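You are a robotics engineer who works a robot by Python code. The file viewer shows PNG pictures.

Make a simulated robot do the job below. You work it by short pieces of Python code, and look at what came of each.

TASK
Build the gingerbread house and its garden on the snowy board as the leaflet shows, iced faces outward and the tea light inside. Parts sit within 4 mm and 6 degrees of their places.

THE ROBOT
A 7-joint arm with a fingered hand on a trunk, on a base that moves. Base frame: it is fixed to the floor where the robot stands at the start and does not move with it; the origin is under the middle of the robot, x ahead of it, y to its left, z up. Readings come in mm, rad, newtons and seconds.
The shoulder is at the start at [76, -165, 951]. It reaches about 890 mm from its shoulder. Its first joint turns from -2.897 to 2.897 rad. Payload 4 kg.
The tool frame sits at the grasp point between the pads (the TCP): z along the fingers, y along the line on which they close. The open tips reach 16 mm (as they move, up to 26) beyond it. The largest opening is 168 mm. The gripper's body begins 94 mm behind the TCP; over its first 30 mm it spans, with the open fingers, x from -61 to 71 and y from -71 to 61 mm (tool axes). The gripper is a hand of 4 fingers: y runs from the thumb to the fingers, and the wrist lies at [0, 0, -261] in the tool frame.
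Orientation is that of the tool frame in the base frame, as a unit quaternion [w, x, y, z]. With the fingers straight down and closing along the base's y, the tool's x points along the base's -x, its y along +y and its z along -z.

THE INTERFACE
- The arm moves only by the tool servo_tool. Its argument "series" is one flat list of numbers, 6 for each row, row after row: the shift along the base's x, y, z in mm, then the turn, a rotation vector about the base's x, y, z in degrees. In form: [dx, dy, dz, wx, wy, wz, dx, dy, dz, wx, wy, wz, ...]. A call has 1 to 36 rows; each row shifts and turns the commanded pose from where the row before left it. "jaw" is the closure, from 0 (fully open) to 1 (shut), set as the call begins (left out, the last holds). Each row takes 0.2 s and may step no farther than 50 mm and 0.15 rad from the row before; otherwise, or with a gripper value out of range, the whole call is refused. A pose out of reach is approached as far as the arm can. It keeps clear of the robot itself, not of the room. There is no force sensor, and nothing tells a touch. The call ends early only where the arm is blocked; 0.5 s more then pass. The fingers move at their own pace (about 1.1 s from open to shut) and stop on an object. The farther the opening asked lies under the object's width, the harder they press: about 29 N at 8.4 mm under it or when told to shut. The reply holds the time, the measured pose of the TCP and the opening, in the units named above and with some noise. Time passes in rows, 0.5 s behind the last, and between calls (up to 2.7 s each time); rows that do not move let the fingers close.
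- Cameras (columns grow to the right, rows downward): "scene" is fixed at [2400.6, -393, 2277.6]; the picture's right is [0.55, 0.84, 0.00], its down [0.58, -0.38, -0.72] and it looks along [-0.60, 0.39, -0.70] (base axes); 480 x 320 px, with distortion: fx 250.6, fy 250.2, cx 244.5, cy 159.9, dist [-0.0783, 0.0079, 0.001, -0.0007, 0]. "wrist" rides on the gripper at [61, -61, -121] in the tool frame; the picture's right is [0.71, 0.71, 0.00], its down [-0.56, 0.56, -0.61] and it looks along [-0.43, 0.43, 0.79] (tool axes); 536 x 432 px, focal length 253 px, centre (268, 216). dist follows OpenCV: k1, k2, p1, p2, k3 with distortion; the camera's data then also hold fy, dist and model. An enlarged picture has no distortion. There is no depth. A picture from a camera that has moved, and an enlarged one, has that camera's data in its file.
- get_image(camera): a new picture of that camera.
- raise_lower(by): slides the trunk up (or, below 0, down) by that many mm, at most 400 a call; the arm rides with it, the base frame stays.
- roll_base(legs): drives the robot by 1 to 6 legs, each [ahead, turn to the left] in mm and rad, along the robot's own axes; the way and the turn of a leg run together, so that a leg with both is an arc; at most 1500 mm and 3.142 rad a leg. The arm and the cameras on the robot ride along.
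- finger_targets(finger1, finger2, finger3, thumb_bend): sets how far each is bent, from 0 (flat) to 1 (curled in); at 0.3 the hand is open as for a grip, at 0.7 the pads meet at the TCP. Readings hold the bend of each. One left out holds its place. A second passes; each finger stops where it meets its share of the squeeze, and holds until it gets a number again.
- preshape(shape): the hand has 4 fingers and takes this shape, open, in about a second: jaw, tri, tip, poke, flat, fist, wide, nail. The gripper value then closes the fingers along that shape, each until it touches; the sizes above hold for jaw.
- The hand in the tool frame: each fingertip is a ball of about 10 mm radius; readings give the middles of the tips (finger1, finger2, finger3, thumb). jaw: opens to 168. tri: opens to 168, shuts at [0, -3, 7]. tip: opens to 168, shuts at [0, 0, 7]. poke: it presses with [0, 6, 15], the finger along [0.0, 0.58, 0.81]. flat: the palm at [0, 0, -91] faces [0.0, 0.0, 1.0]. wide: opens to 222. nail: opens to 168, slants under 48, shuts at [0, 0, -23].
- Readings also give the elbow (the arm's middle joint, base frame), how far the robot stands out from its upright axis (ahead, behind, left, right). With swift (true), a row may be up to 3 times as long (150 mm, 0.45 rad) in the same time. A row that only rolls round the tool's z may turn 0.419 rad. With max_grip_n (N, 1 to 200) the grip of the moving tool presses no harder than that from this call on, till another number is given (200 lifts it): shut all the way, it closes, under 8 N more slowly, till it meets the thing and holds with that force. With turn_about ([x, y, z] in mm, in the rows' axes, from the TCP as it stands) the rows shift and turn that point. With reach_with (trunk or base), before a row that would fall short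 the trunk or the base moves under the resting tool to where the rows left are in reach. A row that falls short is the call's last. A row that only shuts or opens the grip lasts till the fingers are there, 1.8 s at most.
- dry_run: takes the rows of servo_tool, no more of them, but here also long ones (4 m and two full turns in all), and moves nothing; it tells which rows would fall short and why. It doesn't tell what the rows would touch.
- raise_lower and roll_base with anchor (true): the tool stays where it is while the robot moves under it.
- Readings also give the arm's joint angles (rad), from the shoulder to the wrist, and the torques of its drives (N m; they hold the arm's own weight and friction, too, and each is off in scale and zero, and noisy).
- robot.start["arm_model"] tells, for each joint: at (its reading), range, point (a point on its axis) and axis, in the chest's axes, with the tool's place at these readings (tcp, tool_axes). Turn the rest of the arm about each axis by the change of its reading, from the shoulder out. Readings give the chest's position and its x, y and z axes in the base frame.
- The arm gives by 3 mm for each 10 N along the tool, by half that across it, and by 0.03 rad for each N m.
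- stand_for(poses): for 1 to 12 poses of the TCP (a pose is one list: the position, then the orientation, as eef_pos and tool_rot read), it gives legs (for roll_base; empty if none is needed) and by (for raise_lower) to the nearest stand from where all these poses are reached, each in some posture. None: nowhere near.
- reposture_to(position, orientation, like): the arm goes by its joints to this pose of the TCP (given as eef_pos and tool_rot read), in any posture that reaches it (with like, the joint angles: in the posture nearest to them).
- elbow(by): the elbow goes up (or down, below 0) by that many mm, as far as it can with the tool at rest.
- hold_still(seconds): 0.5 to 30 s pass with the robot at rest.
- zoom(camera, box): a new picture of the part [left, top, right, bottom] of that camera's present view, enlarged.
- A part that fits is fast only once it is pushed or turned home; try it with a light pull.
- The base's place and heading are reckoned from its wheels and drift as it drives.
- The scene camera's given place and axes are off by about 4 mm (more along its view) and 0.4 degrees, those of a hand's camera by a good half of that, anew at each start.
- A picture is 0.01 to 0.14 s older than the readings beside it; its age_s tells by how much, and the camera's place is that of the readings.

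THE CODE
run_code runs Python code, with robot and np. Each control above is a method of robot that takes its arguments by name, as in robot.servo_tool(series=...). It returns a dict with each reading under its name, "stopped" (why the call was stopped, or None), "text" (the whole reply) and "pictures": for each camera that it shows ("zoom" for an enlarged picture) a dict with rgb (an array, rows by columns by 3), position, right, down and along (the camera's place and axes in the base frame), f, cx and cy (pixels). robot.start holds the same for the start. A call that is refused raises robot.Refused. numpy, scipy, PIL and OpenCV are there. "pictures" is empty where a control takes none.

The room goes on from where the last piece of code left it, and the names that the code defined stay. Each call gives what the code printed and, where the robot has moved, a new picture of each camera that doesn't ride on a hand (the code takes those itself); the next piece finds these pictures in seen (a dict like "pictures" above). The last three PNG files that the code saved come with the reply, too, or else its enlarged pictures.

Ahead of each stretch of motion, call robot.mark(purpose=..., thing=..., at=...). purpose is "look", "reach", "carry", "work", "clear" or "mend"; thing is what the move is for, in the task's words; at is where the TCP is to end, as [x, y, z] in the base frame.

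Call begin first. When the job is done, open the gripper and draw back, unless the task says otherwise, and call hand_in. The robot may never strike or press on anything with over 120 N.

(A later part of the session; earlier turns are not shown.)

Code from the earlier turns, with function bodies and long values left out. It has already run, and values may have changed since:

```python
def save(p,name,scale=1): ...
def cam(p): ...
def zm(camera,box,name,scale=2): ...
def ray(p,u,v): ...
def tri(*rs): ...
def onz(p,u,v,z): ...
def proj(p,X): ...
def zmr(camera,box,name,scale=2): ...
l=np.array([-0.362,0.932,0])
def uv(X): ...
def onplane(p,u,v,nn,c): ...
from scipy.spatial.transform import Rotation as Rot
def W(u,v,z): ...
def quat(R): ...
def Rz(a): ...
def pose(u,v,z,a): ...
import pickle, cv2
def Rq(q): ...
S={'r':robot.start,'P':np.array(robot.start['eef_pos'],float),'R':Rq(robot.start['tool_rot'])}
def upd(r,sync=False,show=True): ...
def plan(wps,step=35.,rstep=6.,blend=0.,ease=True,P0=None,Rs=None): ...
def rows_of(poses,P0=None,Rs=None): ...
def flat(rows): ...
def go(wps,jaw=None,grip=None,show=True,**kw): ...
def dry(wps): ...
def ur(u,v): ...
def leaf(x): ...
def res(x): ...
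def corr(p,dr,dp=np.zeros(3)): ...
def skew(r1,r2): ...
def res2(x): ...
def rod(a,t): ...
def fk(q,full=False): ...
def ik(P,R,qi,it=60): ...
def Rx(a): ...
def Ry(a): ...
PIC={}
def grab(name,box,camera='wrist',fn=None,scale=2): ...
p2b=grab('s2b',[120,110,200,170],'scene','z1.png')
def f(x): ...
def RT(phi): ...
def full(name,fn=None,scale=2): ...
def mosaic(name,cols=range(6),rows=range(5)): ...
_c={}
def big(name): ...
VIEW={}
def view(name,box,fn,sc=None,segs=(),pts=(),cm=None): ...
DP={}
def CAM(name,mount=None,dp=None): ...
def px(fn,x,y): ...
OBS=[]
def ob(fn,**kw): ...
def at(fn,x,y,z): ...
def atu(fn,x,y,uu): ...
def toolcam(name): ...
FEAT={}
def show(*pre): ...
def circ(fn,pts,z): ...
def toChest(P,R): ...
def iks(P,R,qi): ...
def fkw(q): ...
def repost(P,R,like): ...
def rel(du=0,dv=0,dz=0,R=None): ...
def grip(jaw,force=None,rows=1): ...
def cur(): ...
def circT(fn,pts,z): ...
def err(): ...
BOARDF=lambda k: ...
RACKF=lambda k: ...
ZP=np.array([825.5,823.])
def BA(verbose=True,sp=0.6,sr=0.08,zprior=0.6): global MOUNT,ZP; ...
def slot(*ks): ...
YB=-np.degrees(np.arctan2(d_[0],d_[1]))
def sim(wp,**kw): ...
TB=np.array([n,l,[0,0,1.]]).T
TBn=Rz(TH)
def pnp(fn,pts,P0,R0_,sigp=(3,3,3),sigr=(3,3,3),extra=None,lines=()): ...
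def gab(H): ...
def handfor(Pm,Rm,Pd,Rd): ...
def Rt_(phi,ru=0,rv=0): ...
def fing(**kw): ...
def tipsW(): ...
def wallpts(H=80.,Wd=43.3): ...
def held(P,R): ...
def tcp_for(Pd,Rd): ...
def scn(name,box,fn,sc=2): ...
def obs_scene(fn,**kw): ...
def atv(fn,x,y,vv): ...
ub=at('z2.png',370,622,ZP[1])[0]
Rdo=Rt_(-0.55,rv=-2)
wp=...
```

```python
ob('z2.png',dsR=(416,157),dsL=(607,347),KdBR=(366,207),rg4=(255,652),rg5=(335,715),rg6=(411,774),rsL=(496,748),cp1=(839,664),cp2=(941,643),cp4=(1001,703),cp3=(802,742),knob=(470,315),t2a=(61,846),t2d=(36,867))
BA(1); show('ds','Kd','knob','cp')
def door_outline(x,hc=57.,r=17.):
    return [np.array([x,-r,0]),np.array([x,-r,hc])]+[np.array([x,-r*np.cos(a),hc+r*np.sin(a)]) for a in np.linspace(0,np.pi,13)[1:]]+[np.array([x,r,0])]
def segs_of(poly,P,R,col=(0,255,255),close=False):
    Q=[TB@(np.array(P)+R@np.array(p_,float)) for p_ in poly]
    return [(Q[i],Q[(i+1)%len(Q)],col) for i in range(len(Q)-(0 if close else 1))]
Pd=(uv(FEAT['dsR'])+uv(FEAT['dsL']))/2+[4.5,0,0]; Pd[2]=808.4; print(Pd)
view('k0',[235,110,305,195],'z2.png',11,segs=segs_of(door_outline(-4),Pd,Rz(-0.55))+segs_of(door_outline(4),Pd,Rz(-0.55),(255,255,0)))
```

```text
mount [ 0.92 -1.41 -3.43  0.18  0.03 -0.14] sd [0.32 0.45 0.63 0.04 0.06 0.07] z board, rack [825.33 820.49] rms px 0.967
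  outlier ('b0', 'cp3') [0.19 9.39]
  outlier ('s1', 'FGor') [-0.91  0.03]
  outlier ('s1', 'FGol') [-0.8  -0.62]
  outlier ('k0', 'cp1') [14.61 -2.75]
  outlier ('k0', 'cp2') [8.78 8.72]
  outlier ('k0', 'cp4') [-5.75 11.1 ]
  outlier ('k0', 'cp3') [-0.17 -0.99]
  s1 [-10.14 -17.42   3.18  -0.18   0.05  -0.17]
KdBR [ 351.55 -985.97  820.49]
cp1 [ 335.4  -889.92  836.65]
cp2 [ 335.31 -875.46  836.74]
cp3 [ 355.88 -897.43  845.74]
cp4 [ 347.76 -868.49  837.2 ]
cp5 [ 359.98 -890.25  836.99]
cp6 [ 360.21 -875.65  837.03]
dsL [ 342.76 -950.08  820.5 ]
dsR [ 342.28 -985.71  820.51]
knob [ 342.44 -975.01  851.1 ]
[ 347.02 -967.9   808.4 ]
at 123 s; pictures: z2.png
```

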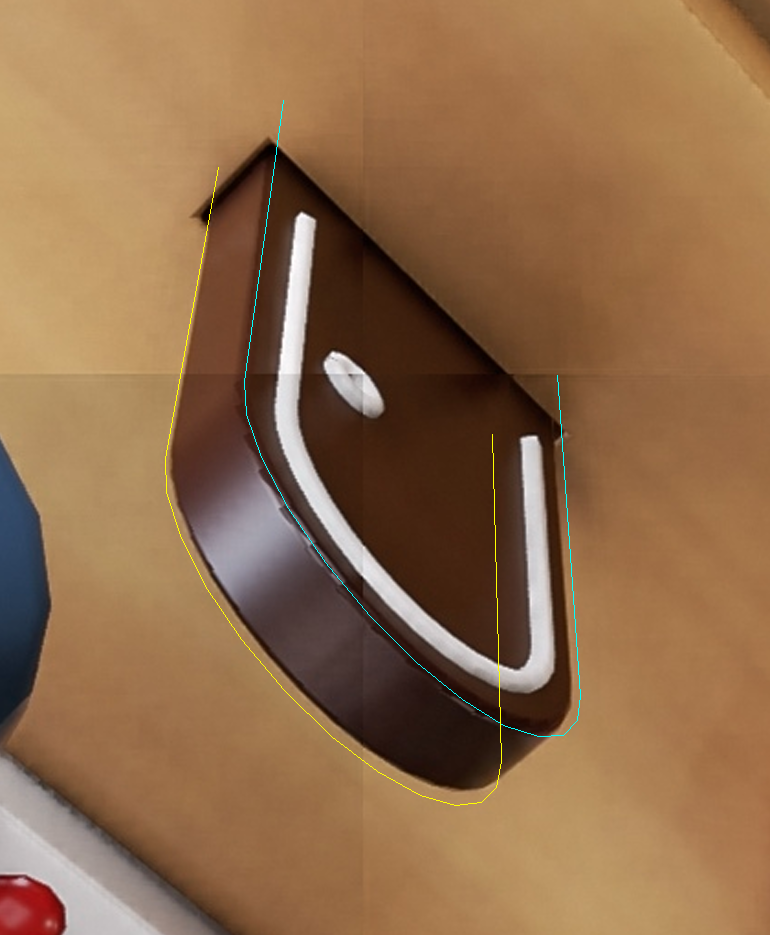

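```python
ren={'cp1':'cp3','cp2':'cp1','cp4':'cp2','cp3':'cp5'}
OBS[:]=[(o[0],ren[o[1]],o[2],o[3]) if o[0]=='k0' and o[1] in ren else o for o in OBS]; FEAT.pop('cp3'); BA(1)
go([(W(346.2,-967.9,868.5)-err()*[0.7,0.7,0.6],Rdo)],step=16); print(cur(),S['r']['fingertips']); print(tipsW())
mosaic('k1',range(1,5),range(0,4)); view('k1',[190,110,350,270],'z2.png',6,segs=segs_of(door_outline(-4,56.5),Pd,Rz(-0.55))+segs_of(door_outline(4,56.5),Pd,Rz(-0.55),(255,255,0)))
```

```text
mount [ 0.92 -1.43 -3.43  0.18  0.03 -0.13] sd [0.32 0.44 0.63 0.04 0.06 0.07] z board, rack [825.33 820.41] rms px 0.126
  outlier ('s1', 'FGor') [-0.91  0.03]
  outlier ('s1', 'FGol') [-0.79 -0.63]
  s1 [-12.01 -16.93   5.37  -0.17  -0.03  -0.15]
t 124.6 pos [672.6, -775.7, 869.9] err [0.39 0.54 2.48] rot err [ 0.17  0.17 -0.28] w 85.5 stop None q [1.395, -0.255, 0.433, 2.028, -0.04, 0.668, -2.658] trunk [-590.0, 0.0]
[ 346.06 -966.43  869.9 ] [[94.5, -0.2, 5.4], [-0.6, 35.4, 6.4], [-98.1, -0.2, 4.3], [0.4, -34.6, 6.6]]
[[  251.81  -965.24   861.36]
 [  347.38  -931.03   863.67]
 [  444.22  -968.05   868.86]
 [  345.38 -1000.99   863.15]]
at 125 s; pictures: scene, z2.png
```

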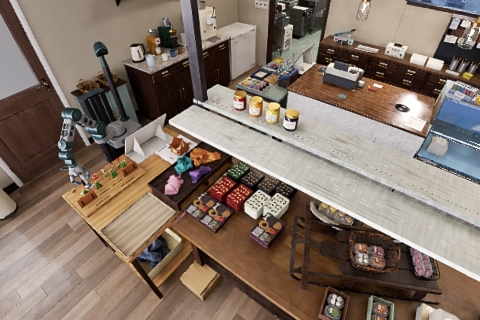

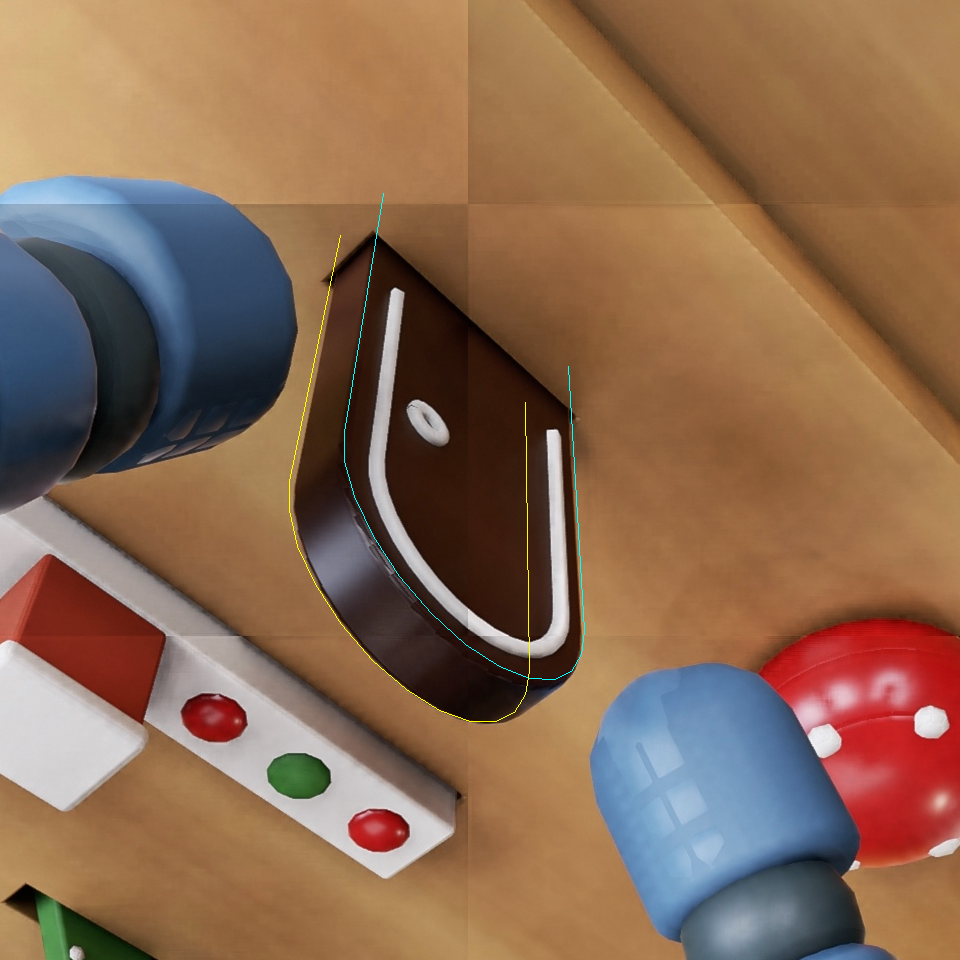

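```python
fing(finger2=0.69,thumb_bend=0.69,finger3=0.37); print(tipsW())
Ds=slot('Dil','Dir','Dol','Dor'); print(Ds)
robot.mark(purpose='carry',thing='door',at=[float(x) for x in W(Ds[0]-3,Ds[1],873)])
go([rel(0,0,28)],step=10); print(cur(),S['r']['fingertips'],S['r']['bend'])
mosaic('k2',range(1,5),range(0,4)); view('k2',[190,100,350,260],'z2.png',6)
```

```text
t 125.9 pos [673.1, -777.6, 869.5] err [ 0.89 -1.36  2.08] rot err [-0.14 -0.01 -0.29] w 80.7 stop None q [1.395, -0.255, 0.435, 2.023, -0.04, 0.667, -2.66] trunk [-590.0, 0.0]
   tips [[94.5, -0.2, 5.4], [-0.1, 30.1, 11.3], [-85.5, 0.2, 7.0], [-0.1, -19.2, 8.7]] [0.3, 0.59, 0.34, 0.68]
[[ 251.6  -967.23  860.87]
 [ 346.76 -938.32  858.15]
 [ 431.51 -969.44  865.43]
 [ 345.96 -987.6   860.85]]
[ 618.79 -252.54  825.35]
t 127.5 pos [671.5, -776.4, 896.5] err [-0.71 -0.16  1.08] rot err [ 0.08  0.03 -0.28] w 79.9 stop None q [1.396, -0.251, 0.363, 2.012, -0.044, 0.752, -2.658] trunk [-590.0, 0.0]
[ 344.78 -966.69  896.5 ] [[94.5, -0.2, 5.4], [0.3, 25.7, 10.8], [-79.1, -0.2, 7.1], [0.0, -11.9, 6.6]] [0.3, 0.61, 0.37, 0.69]
at 127 s; pictures: scene, z2.png
```

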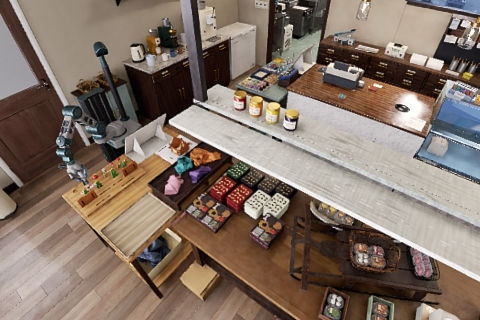

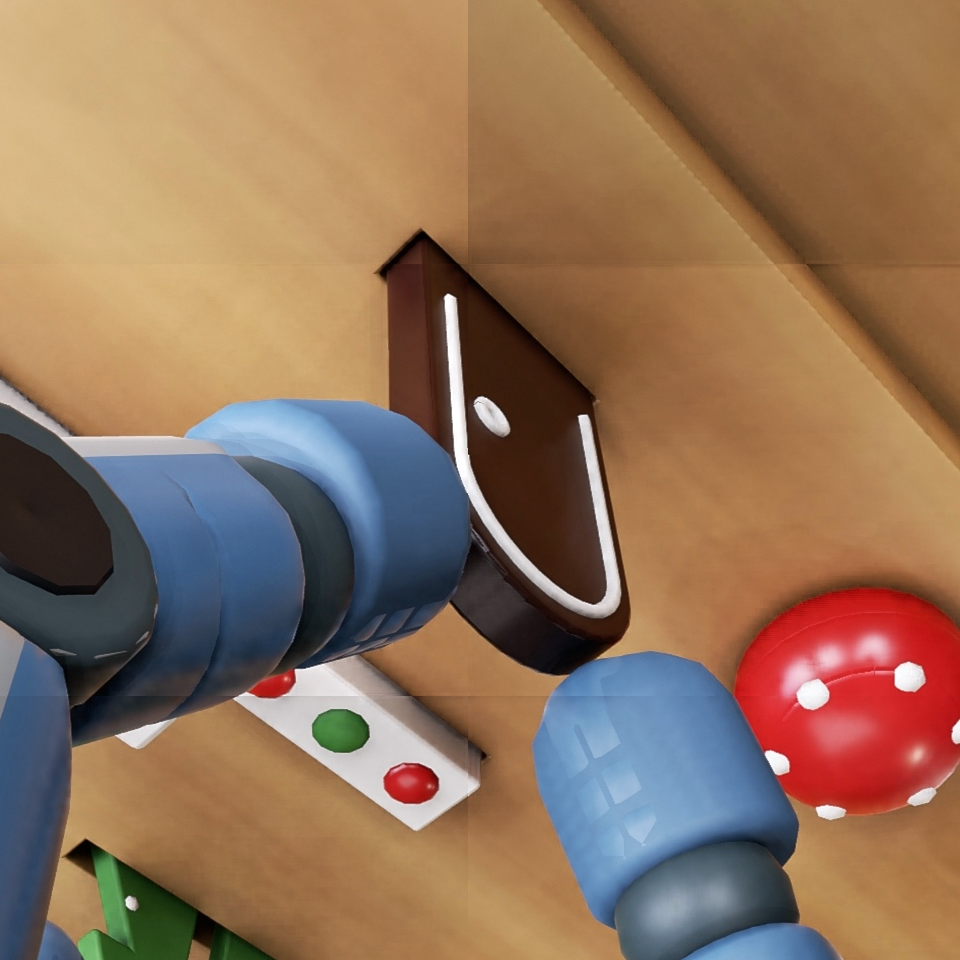

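```python
ob('z2.png',dsR=(421,228),dsL=(600,402),KdBR=(374,272),rg5=(341,731),rg6=(411,783),rsL=(490,757),cp3=(813,694),cp1=(909,677),t2a=(84,838),t2d=(62,857))
BA(1)
view('k1',[190,110,350,270],'z3.jpg',6)
# icing ends and knob in the door's own frame, from the undisturbed view
def local_on_face(fn,x,y,P,R,xf):
    nme,u_,v_=px(fn,x,y); nn=TB@R[:,0]; X=onplane(CAM(nme),u_,v_,nn,nn@(TB@(P+R@[xf,0,0]))); return R.T@(uv(X)-P)
DL={k:local_on_face('z3.jpg',x,y,Pd,Rz(-0.55),-4.8) for k,(x,y) in dict(e1=(398,291),e2=(553,432),kn=(428,423)).items()}; print(DL)
P,R=pnp('z2.png',[(DL['e1'],(450,297)),(DL['e2'],(584,417)),(DL['kn'],(492,417))],Pd,Rz(-0.55),sigp=(0.5,1,2),sigr=(5,2,1))
view('k2',[190,100,350,260],'z1.png',6,segs=segs_of(door_outline(-4,56.5),P,R)+segs_of(door_outline(4,56.5),P,R,(255,255,0)))
print('pinch point',P+R@[0,0,53])
```

```text
mount [ 0.95 -1.6  -4.04  0.18 -0.02 -0.07] sd [0.32 0.44 0.62 0.04 0.06 0.07] z board, rack [825.18 821.05] rms px 0.13
  outlier ('s1', 'FGor') [-0.95  0.07]
  outlier ('s1', 'FGol') [-0.76 -0.65]
  s1 [-12.53 -18.65   3.54  -0.21   0.01  -0.24]
{'e1': array([ -4.92, -13.27,  22.2 ]), 'e2': array([-4.92, 12.56, 22.74]), 'kn': array([-4.92, -7.2 , 43.93])}
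pose [ 346.87 -967.48  808.74] rot [-5.57 -0.02 -0.08] res [ 0.    0.06 -0.04 -0.02  0.   -0.04]
pinch point [ 346.86 -962.33  861.49]
at 127 s; pictures: z1.png
```

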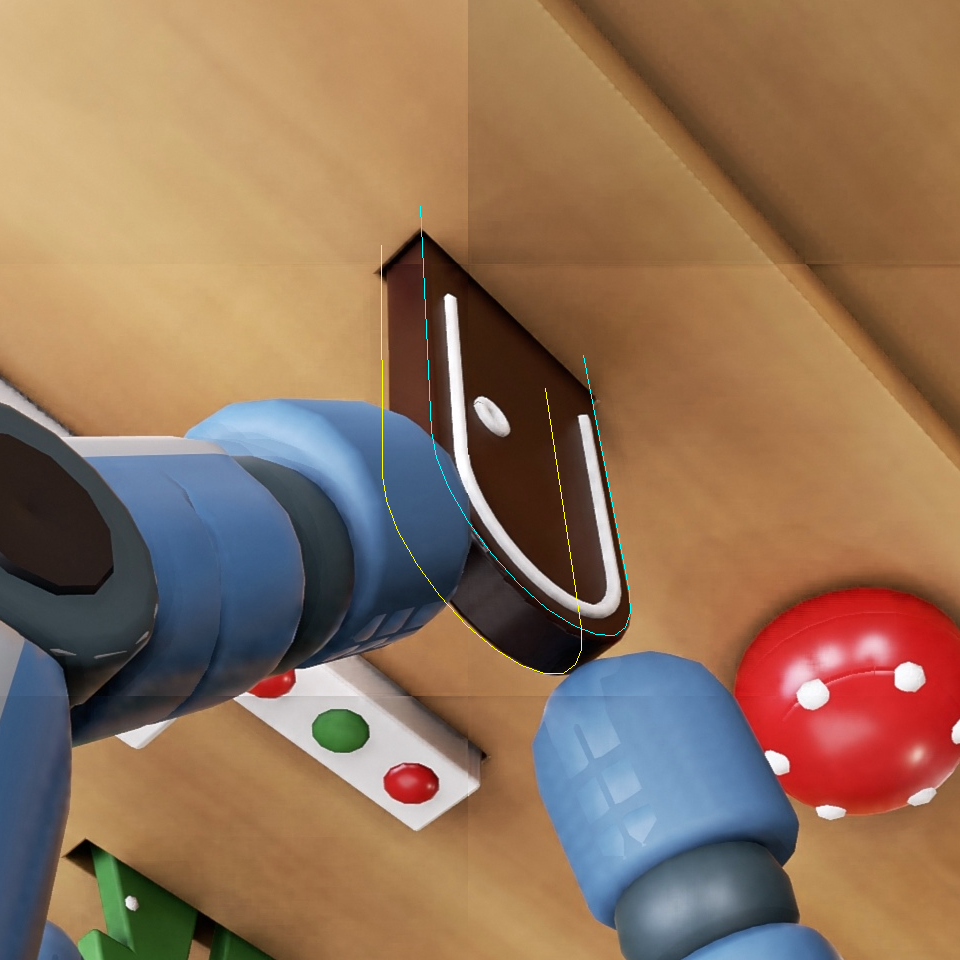

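```python
robot.mark(purpose='mend',thing='door',at=[float(x) for x in W(346.3,-961.8,867)])
Rg=TBn@Rx(-5.6)@TBn.T@Rdo
Pg=TB@(P+R@[-0.6,0,58.5])
go([(Pg+[0,0,24]-err()*[0.5,0.5,0],Rg,6),(Pg-err()*[0.5,0.5,1],Rg,10)],jaw=0.66,rstep=3); print(cur()); print(tipsW())
grip(1.0,15); print(tipsW())
mosaic('k3',range(1,5),range(0,4)); view('k3',[190,100,350,260],'z2.png',6)
```

```text
t 129.0 pos [671.8, -771.0, 866.8] err [ 0.57 -0.03  0.92] rot err [ 0.17  0.18 -0.14] w 57.1 stop None q [1.377, -0.286, 0.367, 2.154, 0.017, 0.524, -2.648] trunk [-590.0, 0.0]
[ 347.02 -961.76  866.8 ]
[[ 222.42 -959.47  874.44]
 [ 347.36 -924.3   857.25]
 [ 470.39 -961.29  884.19]
 [ 346.41 -999.96  863.14]]
t 131.0 pos [671.8, -771.0, 867.1] err [ 0.57 -0.03  1.22] rot err [ 0.17  0.17 -0.36] w 32.3 stop None q [1.379, -0.286, 0.365, 2.154, 0.017, 0.524, -2.648] trunk [-590.0, 0.0]
   tips [[112.7, -0.1, -4.0], [-0.5, 26.5, 6.2], [-113.1, 1.1, -3.9], [-0.5, -21.2, 5.8]] [0.15, 0.62, 0.15, 0.63]
[[ 234.28 -960.07  867.27]
 [ 348.13 -935.98  858.47]
 [ 459.91 -961.72  874.71]
 [ 347.37 -983.42  863.33]]
at 131 s; pictures: scene, z2.png
```

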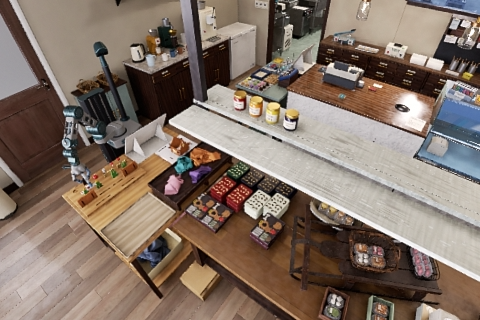

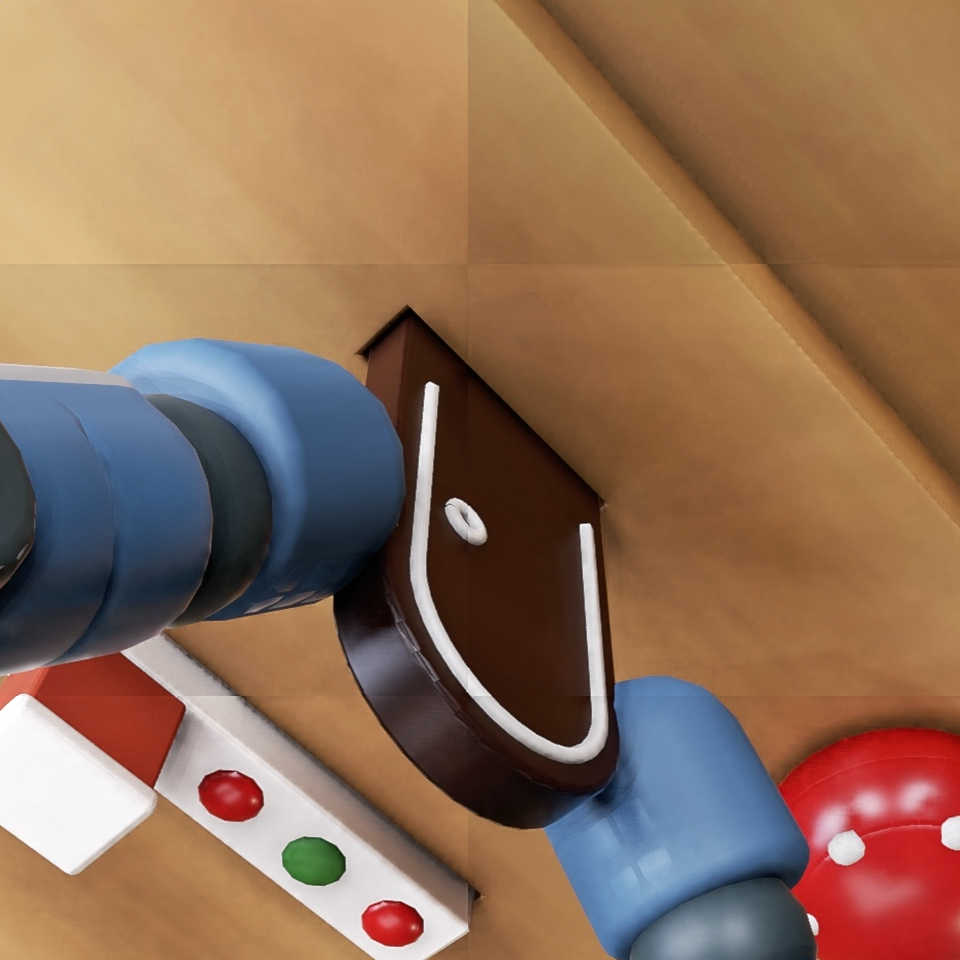

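```python
P,R=pnp('z2.png',[(DL['e1'],(432,385)),(DL['e2'],(586,526)),(DL['kn'],(466,521))],Pd,Rz(-0.55),sigp=(0.5,1,1),sigr=(8,2,1))
P1,R1=handfor(P,R,[P[0],-967.9,P[2]+0.5],Rz(-0.55))
go([(P1,R1,3),(P1+[0,0,26],R1,9)],rstep=3,ease=False); print(cur(),S['r']['fingertips'])
mosaic('k4',range(1,5),range(0,4)); view('k4',[190,100,350,260],'z2.png',6)
```

```text
pose [ 345.81 -963.7   808.49] rot [-5.58 -0.43 -0.07] res [-0.03  0.23 -0.25 -0.09  0.08 -0.1 ]
t 132.8 pos [676.0, -781.7, 892.8] err [ 0.82 -1.76  0.52] rot err [-0.07  0.16 -0.38] w 32.0 stop None q [1.386, -0.248, 0.389, 1.988, -0.028, 0.752, -2.665] trunk [-590.0, 0.0]
[ 347.06 -973.26  892.8 ] [[97.3, -0.1, 5.3], [-0.5, 26.5, 6.2], [-96.4, 0.2, 4.4], [-0.5, -21.2, 5.8]]
at 133 s; pictures: scene, z2.png
```

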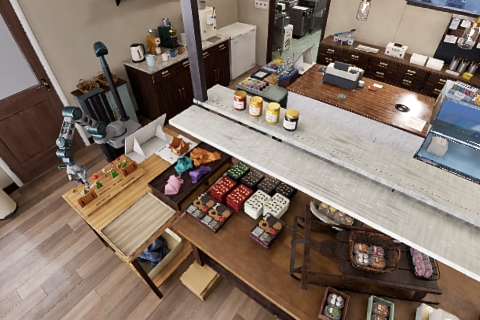

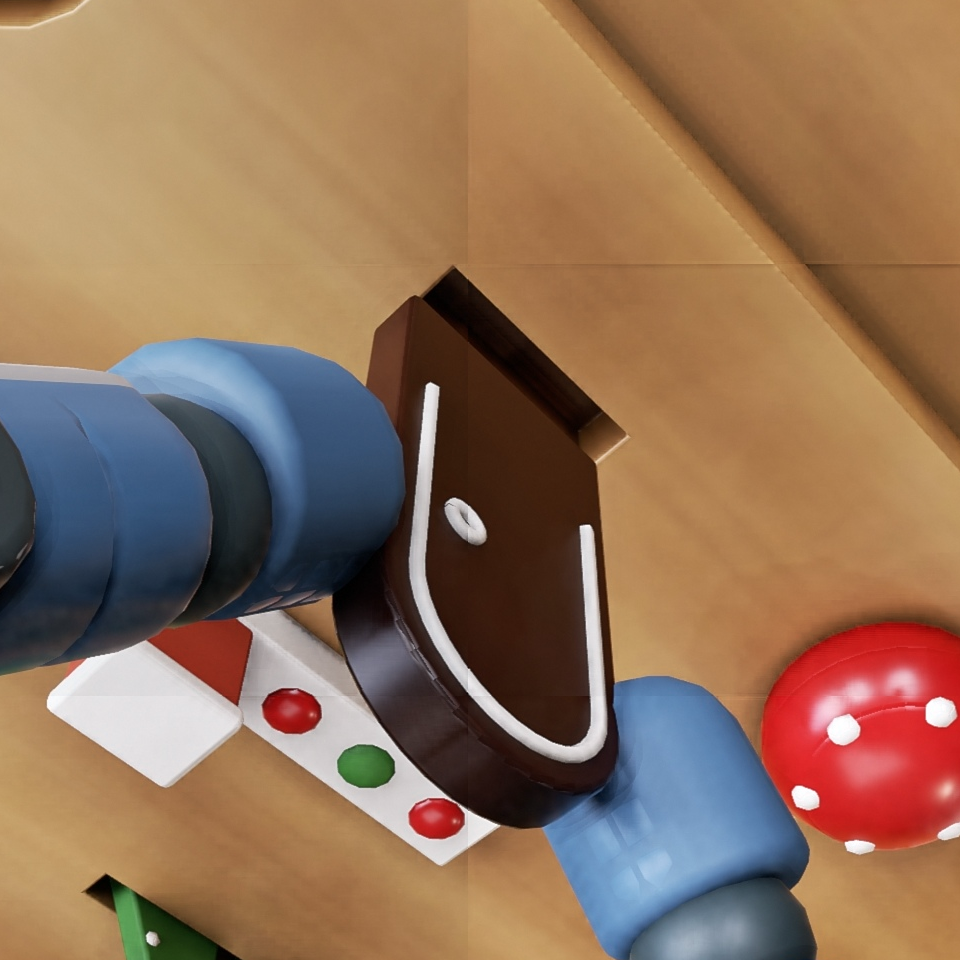

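```python
def chk(fn,**kw):
    for k,(x,y) in kw.items(): print(VIEW[fn][0],k,at(fn,x,y,FEAT[k][2])-uv(FEAT[k]))
chk('z2.png',dsR=(455,264),dsL=(631,436),rg5=(366,765),rg6=(436,818),t2a=(106,873),cp3=(844,729))
view('k3',[190,100,350,260],'z3.jpg',6); chk('z3.jpg',dsR=(408,304),dsL=(609,506),rg5=(313,860),rg6=(392,923),cp3=(847,848))
dl=[(DL['e1'],(432,385)),(DL['e2'],(586,527)),(DL['kn'],(465,521)),((-4,-17,0),(415,294)),((4,-17,0),(374,331)),((-4,17,0),(596,463))]
P,R=pnp('z2.png',dl,(346,-970,834.5),Rz(-0.55),sigp=(3,3,1),sigr=(3,3,2))
held(P,R)
view('k4',[190,100,350,260],'z1.png',6,segs=segs_of(door_outline(-4,56.5),P,R,close=True)+segs_of(door_outline(4,56.5),P,R,(255,255,0)))
print(S['hp']+S['hR']@[0,0,53], Rot.from_matrix(S['hR']).as_matrix())
```

```text
k4 dsR [-0.5   3.68  0.  ]
k4 dsL [-0.32  3.57  0.  ]
k4 rg5 [-0.19  3.06  0.  ]
k4 rg6 [0.09 3.24 0.  ]
k4 t2a [-0.22  3.13  0.  ]
k4 cp3 [0.12 3.43 0.  ]
k3 dsR [-2.1  3.6  0. ]
k3 dsL [-1.93  3.74  0.  ]
k3 rg5 [-2.01  3.    0.  ]
k3 rg6 [-1.82  3.21  0.  ]
k3 cp3 [-1.59  3.65  0.  ]
pose [ 347.16 -968.97  833.9 ] rot [ 0.79  0.1  -0.24] res [ 0.21  0.32 -0.11  0.19 -0.04 -0.21  0.04 -0.55 -0.34  0.21  0.2  -0.07]
in tool [ 1.52  4.63 58.87]
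[0.12 3.88 5.9 ] [[-1.    0.   -0.03]
 [ 0.    1.   -0.01]
 [ 0.03 -0.01 -1.  ]]
at 133 s; pictures: z1.png
```

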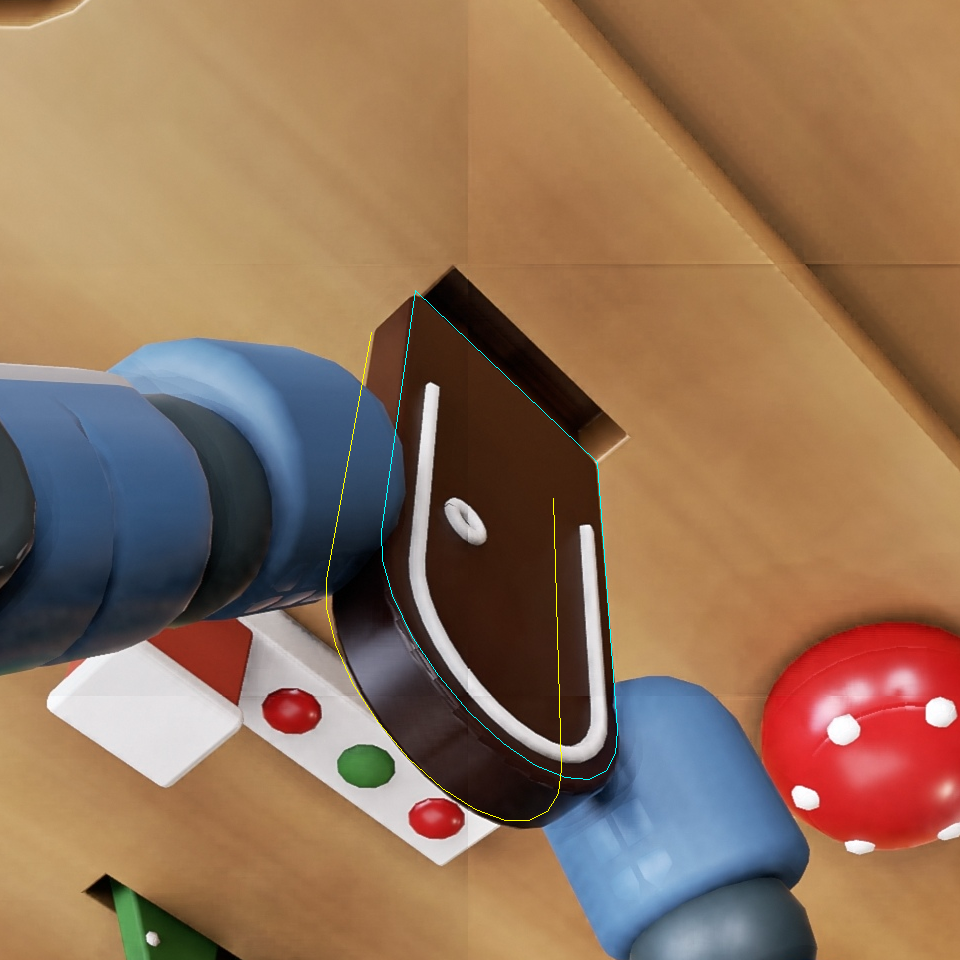

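```python
k2obs=[o for o in OBS if o[0]=='k2']; OBS[:]=[o for o in OBS if o[0]!='k2']; DP.pop('k2'); BA(0); DP['s2']=DP['s1']; DP['s0']=DP['s1']
for o in k2obs: print(o[1],uv(onz(CAM('k2'),o[2],o[3],FEAT[o[1]][2]))-uv(FEAT[o[1]]))
scn('s3',[92,150,137,180],'z2.png',2.25); DP['s3']=DP['s1']
a=cv2.cvtColor(big('s2'),cv2.COLOR_RGB2GRAY).astype(np.float32); b=cv2.cvtColor(big('s3'),cv2.COLOR_RGB2GRAY).astype(np.float32)
for nme,(x0,y0,x1,y1) in dict(lolli=(255,85,300,135),roof=(330,200,385,270),fence=(110,230,180,300),leaflet=(345,25,420,90)).items():
    t=a[y0:y1,x0:x1]; m=cv2.matchTemplate(cv2.resize(b[y0-8:y1+8,x0-8:x1+8],None,fx=4,fy=4),cv2.resize(t,None,fx=4,fy=4),cv2.TM_CCOEFF_NORMED); print(nme,np.array(cv2.minMaxLoc(m)[3])/4-8)
```

```text
mount [ 0.92 -1.43 -3.43  0.18  0.03 -0.13] sd [0.32 0.44 0.63 0.04 0.06 0.07] z board, rack [825.33 820.41] rms px 0.126
  outlier ('s1', 'FGor') [-0.91  0.03]
  outlier ('s1', 'FGol') [-0.79 -0.63]
dsR [-1.74  5.46  0.  ]
dsL [-1.52  5.93  0.  ]
KdBR [-1.92  5.39  0.  ]
rg5 [-0.93  5.24  0.  ]
rg6 [-0.82  5.25  0.  ]
rsL [-0.76  5.81  0.  ]
cp3 [-0.94  5.88  0.  ]
cp1 [-1.01  6.17  0.  ]
t2a [-0.64  4.49  0.  ]
t2d [-0.43  4.59  0.  ]
lolli [ 5.25 -2.5 ]
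roof [ 3.5 -1.5]
fence [ 4.25 -3.  ]
leaflet [0. 0.]
at 133 s; pictures: z2.png
```

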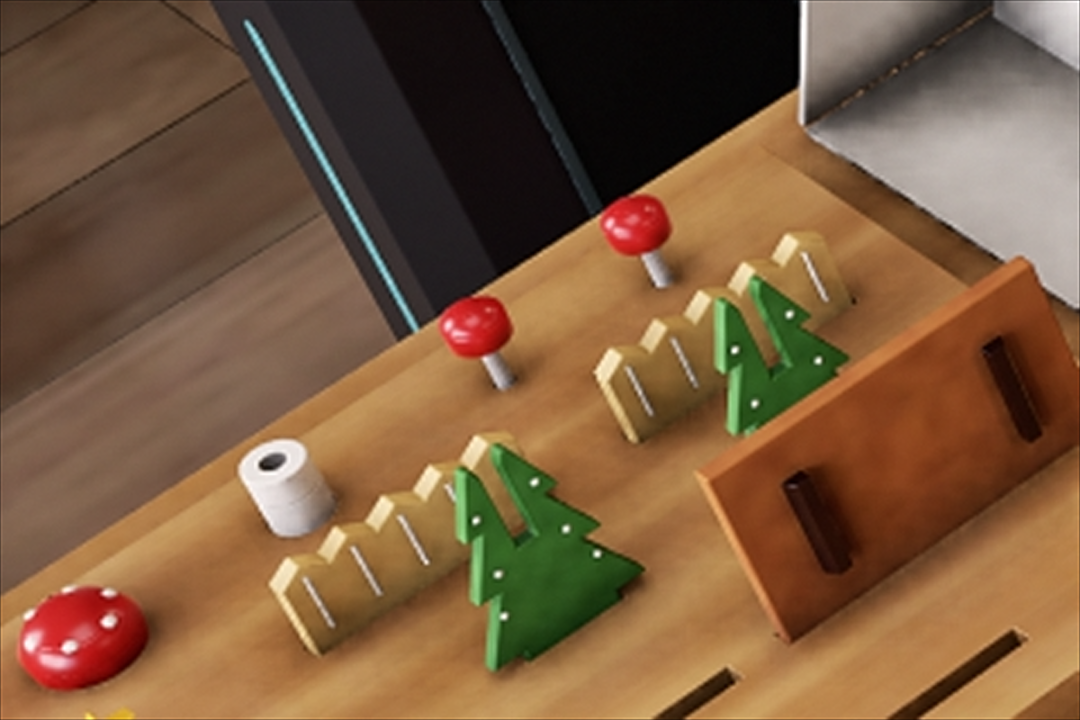

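```python
Ds=slot('Dil','Dir','Dol','Dor')
Rd=Ry(-3)@Rz(YB)
Pe,Re=tcp_for([Ds[0]-8,Ds[1],838],Rd); print(uv(Pe))
top=Pe*[1,1,0]+[0,0,992]
wp=[(S['P']+[0,0,50],S['R'],25),(W(400,-930,995),Re),(W(615,-660,1005),Re),(W(618,-400,1000),Re),(top,Re),(top-[0,0,12],Re,8),(Pe,Re,20)]
dry(wp)
robot.mark(purpose='carry',thing='door',at=[float(x) for x in W(Ds[0]-3,Ds[1]-4,872)])
go(wp,step=45,rstep=8,blend=0.0); print(cur(),S['r']['fingertips']); print(tipsW())
mosaic('l0'); view('l0',[0,0,536,432],'z1.png',2); view('l0',[190,100,350,260],'z2.png',6)
```

```text
[ 607.43 -256.25  896.87]
every row is in reach
fingertips at the last pose, as now bent (base frame): [[569.0, -53.0, 886.0], [652.0, 6.0, 892.0], [751.0, 15.0, 901.0], [668.0, -38.0, 892.0]]
t 138.8 pos [660.3, -19.1, 898.1] err [ 1.19 -0.16  1.23] rot err [ 0.04  0.23 -0.16] w 30.8 stop None q [-0.04, -0.661, 0.358, 2.011, 0.075, 0.723, -0.895] trunk [-590.0, 0.0]
[ 608.49 -256.83  898.1 ] [[97.3, -0.1, 5.3], [0.1, 24.9, 6.3], [-96.4, 0.2, 4.4], [-0.3, -21.8, 6.3]]
[[ 511.88 -255.63  885.51]
 [ 609.23 -232.02  891.53]
 [ 704.92 -258.04  900.95]
 [ 608.93 -278.71  892.09]]
at 139 s; pictures: scene, z1.png, z2.png
```

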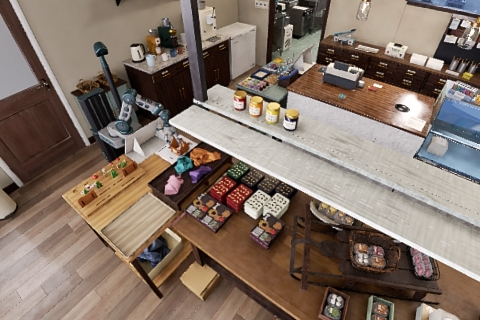

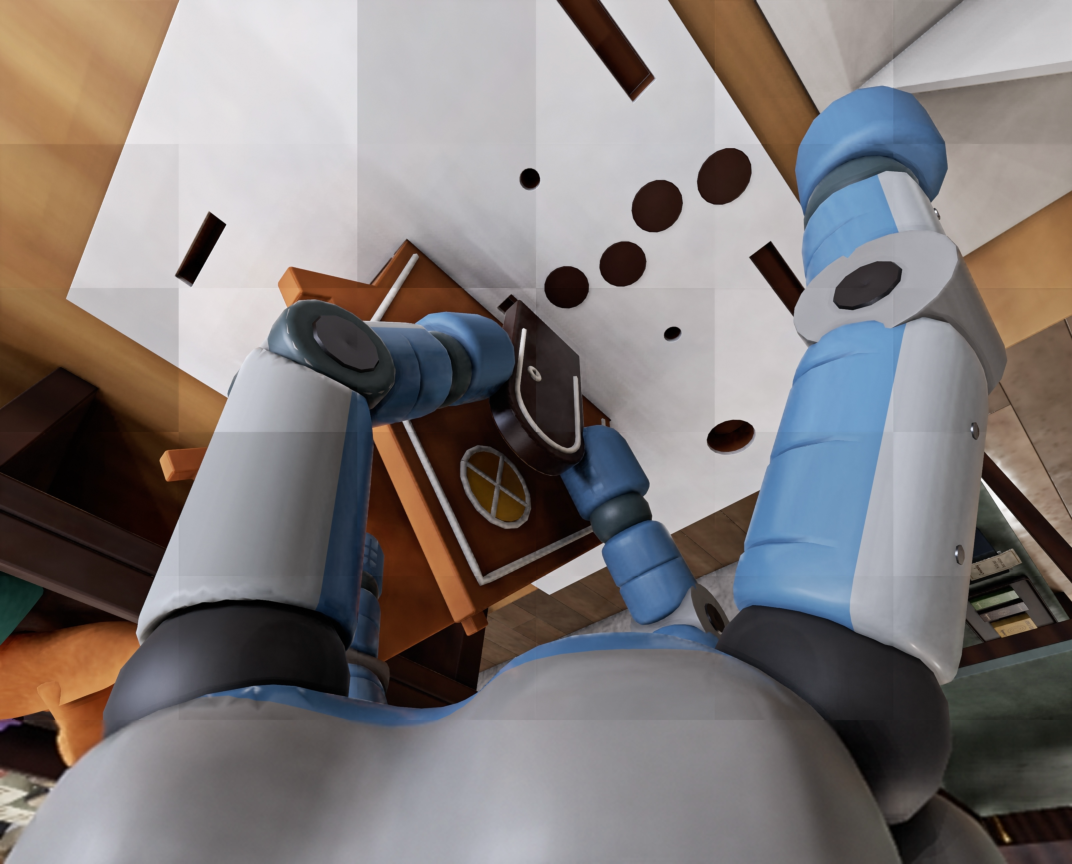

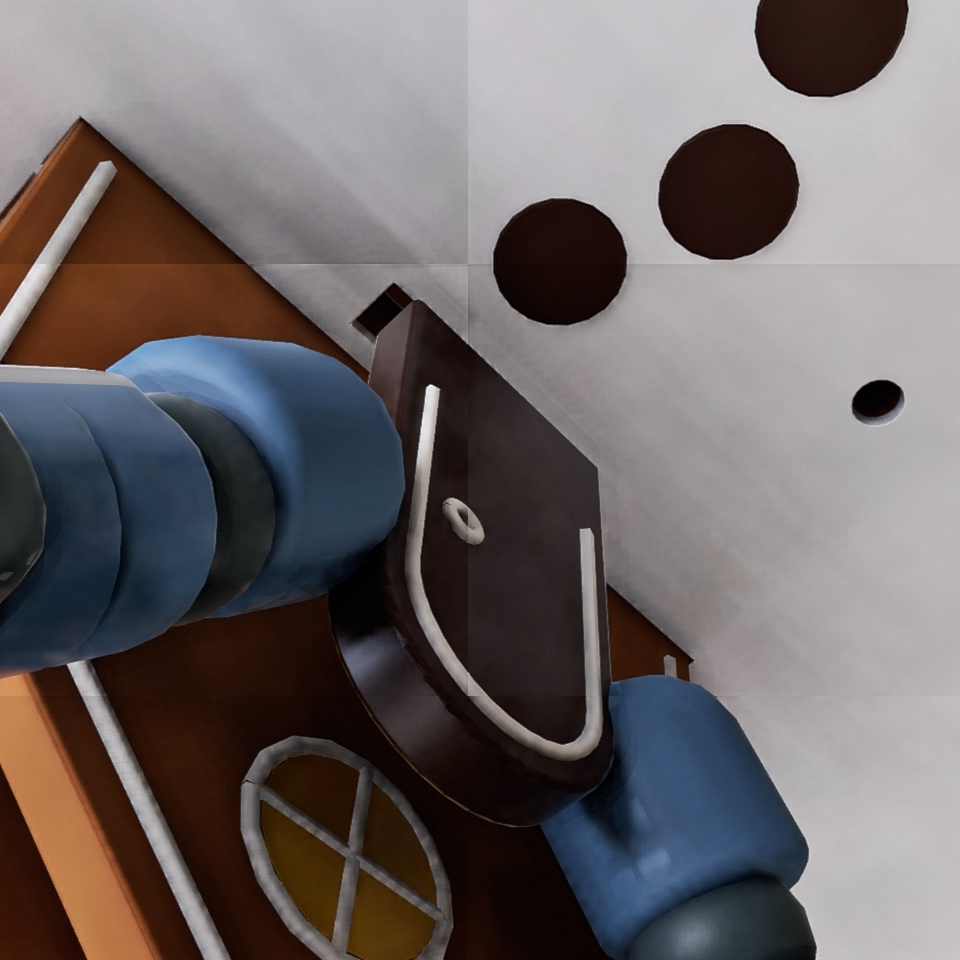

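```python
chk('z2.png',FGor=(80,116),FGol=(695,661),Dor=(394,282),Dir=(349,322),st1=(560,261),st2=(728,192),loL=(879,403))
chk('z1.png',TRof=(211,210),TRib=(190,286),loR=(529.5,179),FRil=(633,102),FRol=(655,78),FLor=(770,240),stemH=(730,437))
view('l0',[200,200,300,330],'z3.png',7)
```

```text
l0 FGor [-1.08 -0.12  0.  ]
l0 FGol [-1.06 -0.34  0.  ]
l0 Dor [-1.07 -0.19  0.  ]
l0 Dir [-1.17 -0.52  0.  ]
l0 st1 [-0.97 -0.4   0.  ]
l0 st2 [-0.75 -0.29  0.  ]
l0 loL [-0.93 -0.41  0.  ]
l0 TRof [-2.17  0.51  0.  ]
l0 TRib [-1.82 -0.65  0.  ]
l0 loR [-0.96 -0.17  0.  ]
l0 FRil [-0.93 -0.39  0.  ]
l0 FRol [-0.72 -0.51  0.  ]
l0 FLor [-0.73 -0.91  0.  ]
l0 stemH [-1.3  -1.72  0.  ]
at 139 s; pictures: z3.png
```

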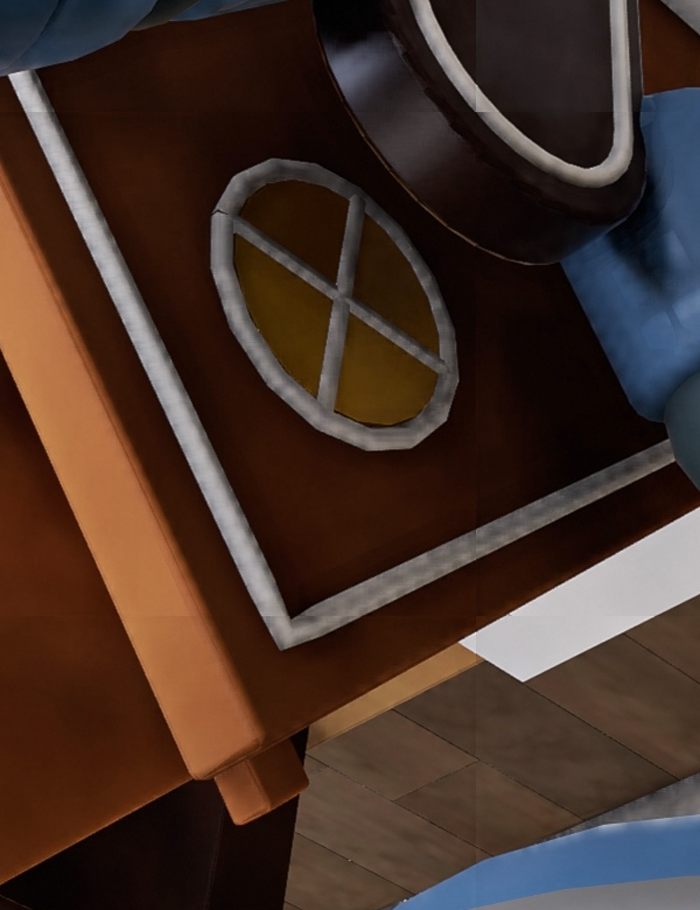

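```python
ob('z2.png',FGor=(80,116),FGol=(695,661),Dor=(394,282),Dir=(349,322),st1=(560,261),st2=(728,192),loL=(879,403))
ob('z1.png',loR=(529.5,179),FRil=(633,102),FRol=(655,78),FLor=(770,240))
BA(0); Ds=slot('Dil','Dir','Dol','Dor')
print('apex',atv('z3.png',262,745,-252.6),atv('z3.png',198,782,-252.6))
dl=[(DL['e1'],(432,388)),(DL['e2'],(586,531)),(DL['kn'],(463,521)),((-4,-17,0),(417,298)),((4,-17,0),(375,336)),((-4,17,0),(597,467))]
P,R=pnp('z2.png',dl,(Ds[0]-7,Ds[1],839.2),Rd,sigp=(3,3,1),sigr=(2,2,2)); print(Ds)
P1,R1=handfor(P,R,[Ds[0],Ds[1],829],Ry(-3.5)@Rz(YB)); print(uv(P1-S['P']))
go([(P1,R1)],step=5); print(cur(),S['r']['joint torques']); print(tipsW())
mosaic('l1',range(1,5),range(0,5)); view('l1',[190,100,350,260],'z2.png',6); view('l1',[200,200,300,340],'z3.png',6)
```

```text
mount [ 0.87 -1.26 -3.58  0.19  0.04 -0.14] sd [0.32 0.44 0.62 0.04 0.06 0.07] z board, rack [825.34 820.58] rms px 0.126
  outlier ('s1', 'FGor') [-0.92  0.04]
  outlier ('s1', 'FGol') [-0.78 -0.63]
apex [ 627.34 -252.6   953.39] [ 634.36 -252.6   953.59]
pose [ 612.27 -252.89  839.06] rot [0.86 0.27 0.01] res [ 0.21  0.3  -0.2  -0.01 -0.01 -0.12 -0.02 -0.39 -0.17  0.16  0.18  0.02]
[ 618.7  -252.55  825.36]
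[  5.65   1.21 -10.08]
t 139.9 pos [664.5, -15.3, 889.2] err [0.57 0.47 2.41] rot err [ 0.22 -0.09 -0.15] w 30.8 stop None q [-0.052, -0.663, 0.396, 2.002, 0.108, 0.689, -0.901] trunk [-590.0, 0.0]
[ 613.78 -254.81  889.2 ] [-0.66, 0.05, -12.09, -4.85, 0.26, -0.13, 0.06]
[[ 517.44 -253.79  874.69]
 [ 614.65 -230.09  882.29]
 [ 710.14 -255.97  893.97]
 [ 614.33 -276.77  883.51]]
at 140 s; pictures: scene, z2.png, z3.png
```

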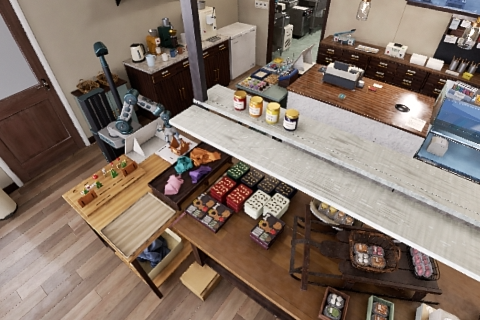

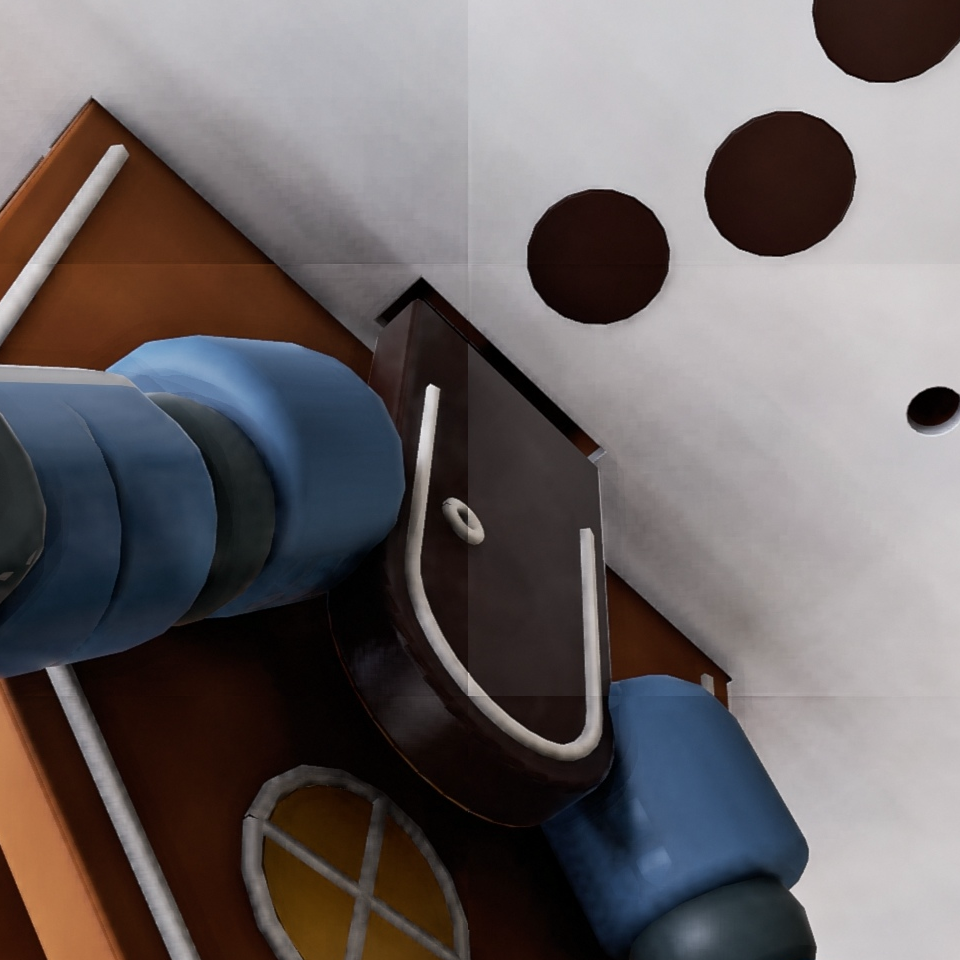

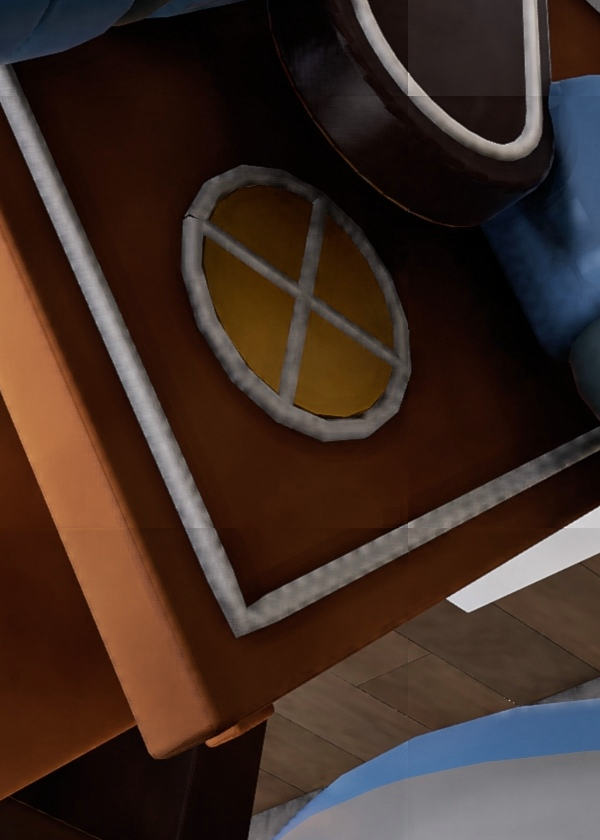

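```python
ob('z2.png',FGor=(92,96),FGol=(734,682),Dor=(421,276),Dir=(372,320),Dol=(608,453),st1=(598,256),st2=(780,183),loL=(934,412))
BA(1)
print('apex',atv('z3.png',218,730,-252.6),atv('z3.png',152,760,-252.6))
P,R=pnp('z2.png',dl,(Ds[0],Ds[1],830.2),Ry(-3.5)@Rz(YB),sigp=(3,3,0.7),sigr=(2,2,2)); print(slot('Dil','Dir','Dol','Dor'))
print('slot',at('z2.png',421,276,ZP[0]),at('z2.png',608,453,ZP[0]),at('z2.png',372,320,ZP[0]))
for z in (829,830,831): print(z,at('z2.png',417,297,z),at('z2.png',597,467,z),at('z2.png',375,336,z+0.5))
```

```text
mount [ 0.89 -1.26 -3.55  0.2   0.04 -0.15] sd [0.31 0.43 0.61 0.04 0.06 0.07] z board, rack [825.35 820.54] rms px 0.129
  outlier ('s1', 'FGor') [-0.92  0.04]
  outlier ('s1', 'FGol') [-0.77 -0.65]
  s1 [-12.13 -15.79   5.76  -0.19  -0.04  -0.13]
apex [ 627.29 -252.6   953.12] [ 635.16 -252.6   953.05]
pose [ 619.06 -252.66  829.52] rot [ 0.01 -0.46  0.05] res [ 0.16  0.22 -0.07  0.1  -0.02 -0.1  -0.08 -0.51 -0.28  0.09  0.3   0.12]
[ 618.68 -252.52  825.36]
slot [ 614.06 -269.93  825.35] [ 614.23 -234.69  825.35] [ 623.16 -270.21  825.35]
829 [ 614.96 -269.25  829.  ] [ 615.25 -235.68  829.  ] [ 622.59 -269.45  829.5 ]
830 [ 614.52 -269.49  830.  ] [ 614.81 -236.12  830.  ] [ 622.12 -269.7   830.5 ]
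831 [ 614.09 -269.74  831.  ] [ 614.38 -236.56  831.  ] [ 621.64 -269.95  831.5 ]
at 140 s; pictures: none, as the robot has not moved
```

```python
go([rel(-0.1,0,-8.5)],step=3,ease=False); print(cur(),S['r']['joint torques'])
mosaic('l2',range(1,5),range(0,5)); view('l2',[190,100,350,260],'z2.png',6)
```

```text
t 140.9 pos [665.3, -15.0, 880.8] err [1.46 0.8  2.51] rot err [ 0.22 -0.09 -0.15] w 30.8 stop None q [-0.052, -0.661, 0.417, 2.004, 0.105, 0.665, -0.899] trunk [-590.0, 0.0]
[ 614.63 -254.82  880.8 ] [-0.47, -0.05, -12.47, -4.88, 0.11, -0.04, 0.07]
at 141 s; pictures: scene, z2.png
```

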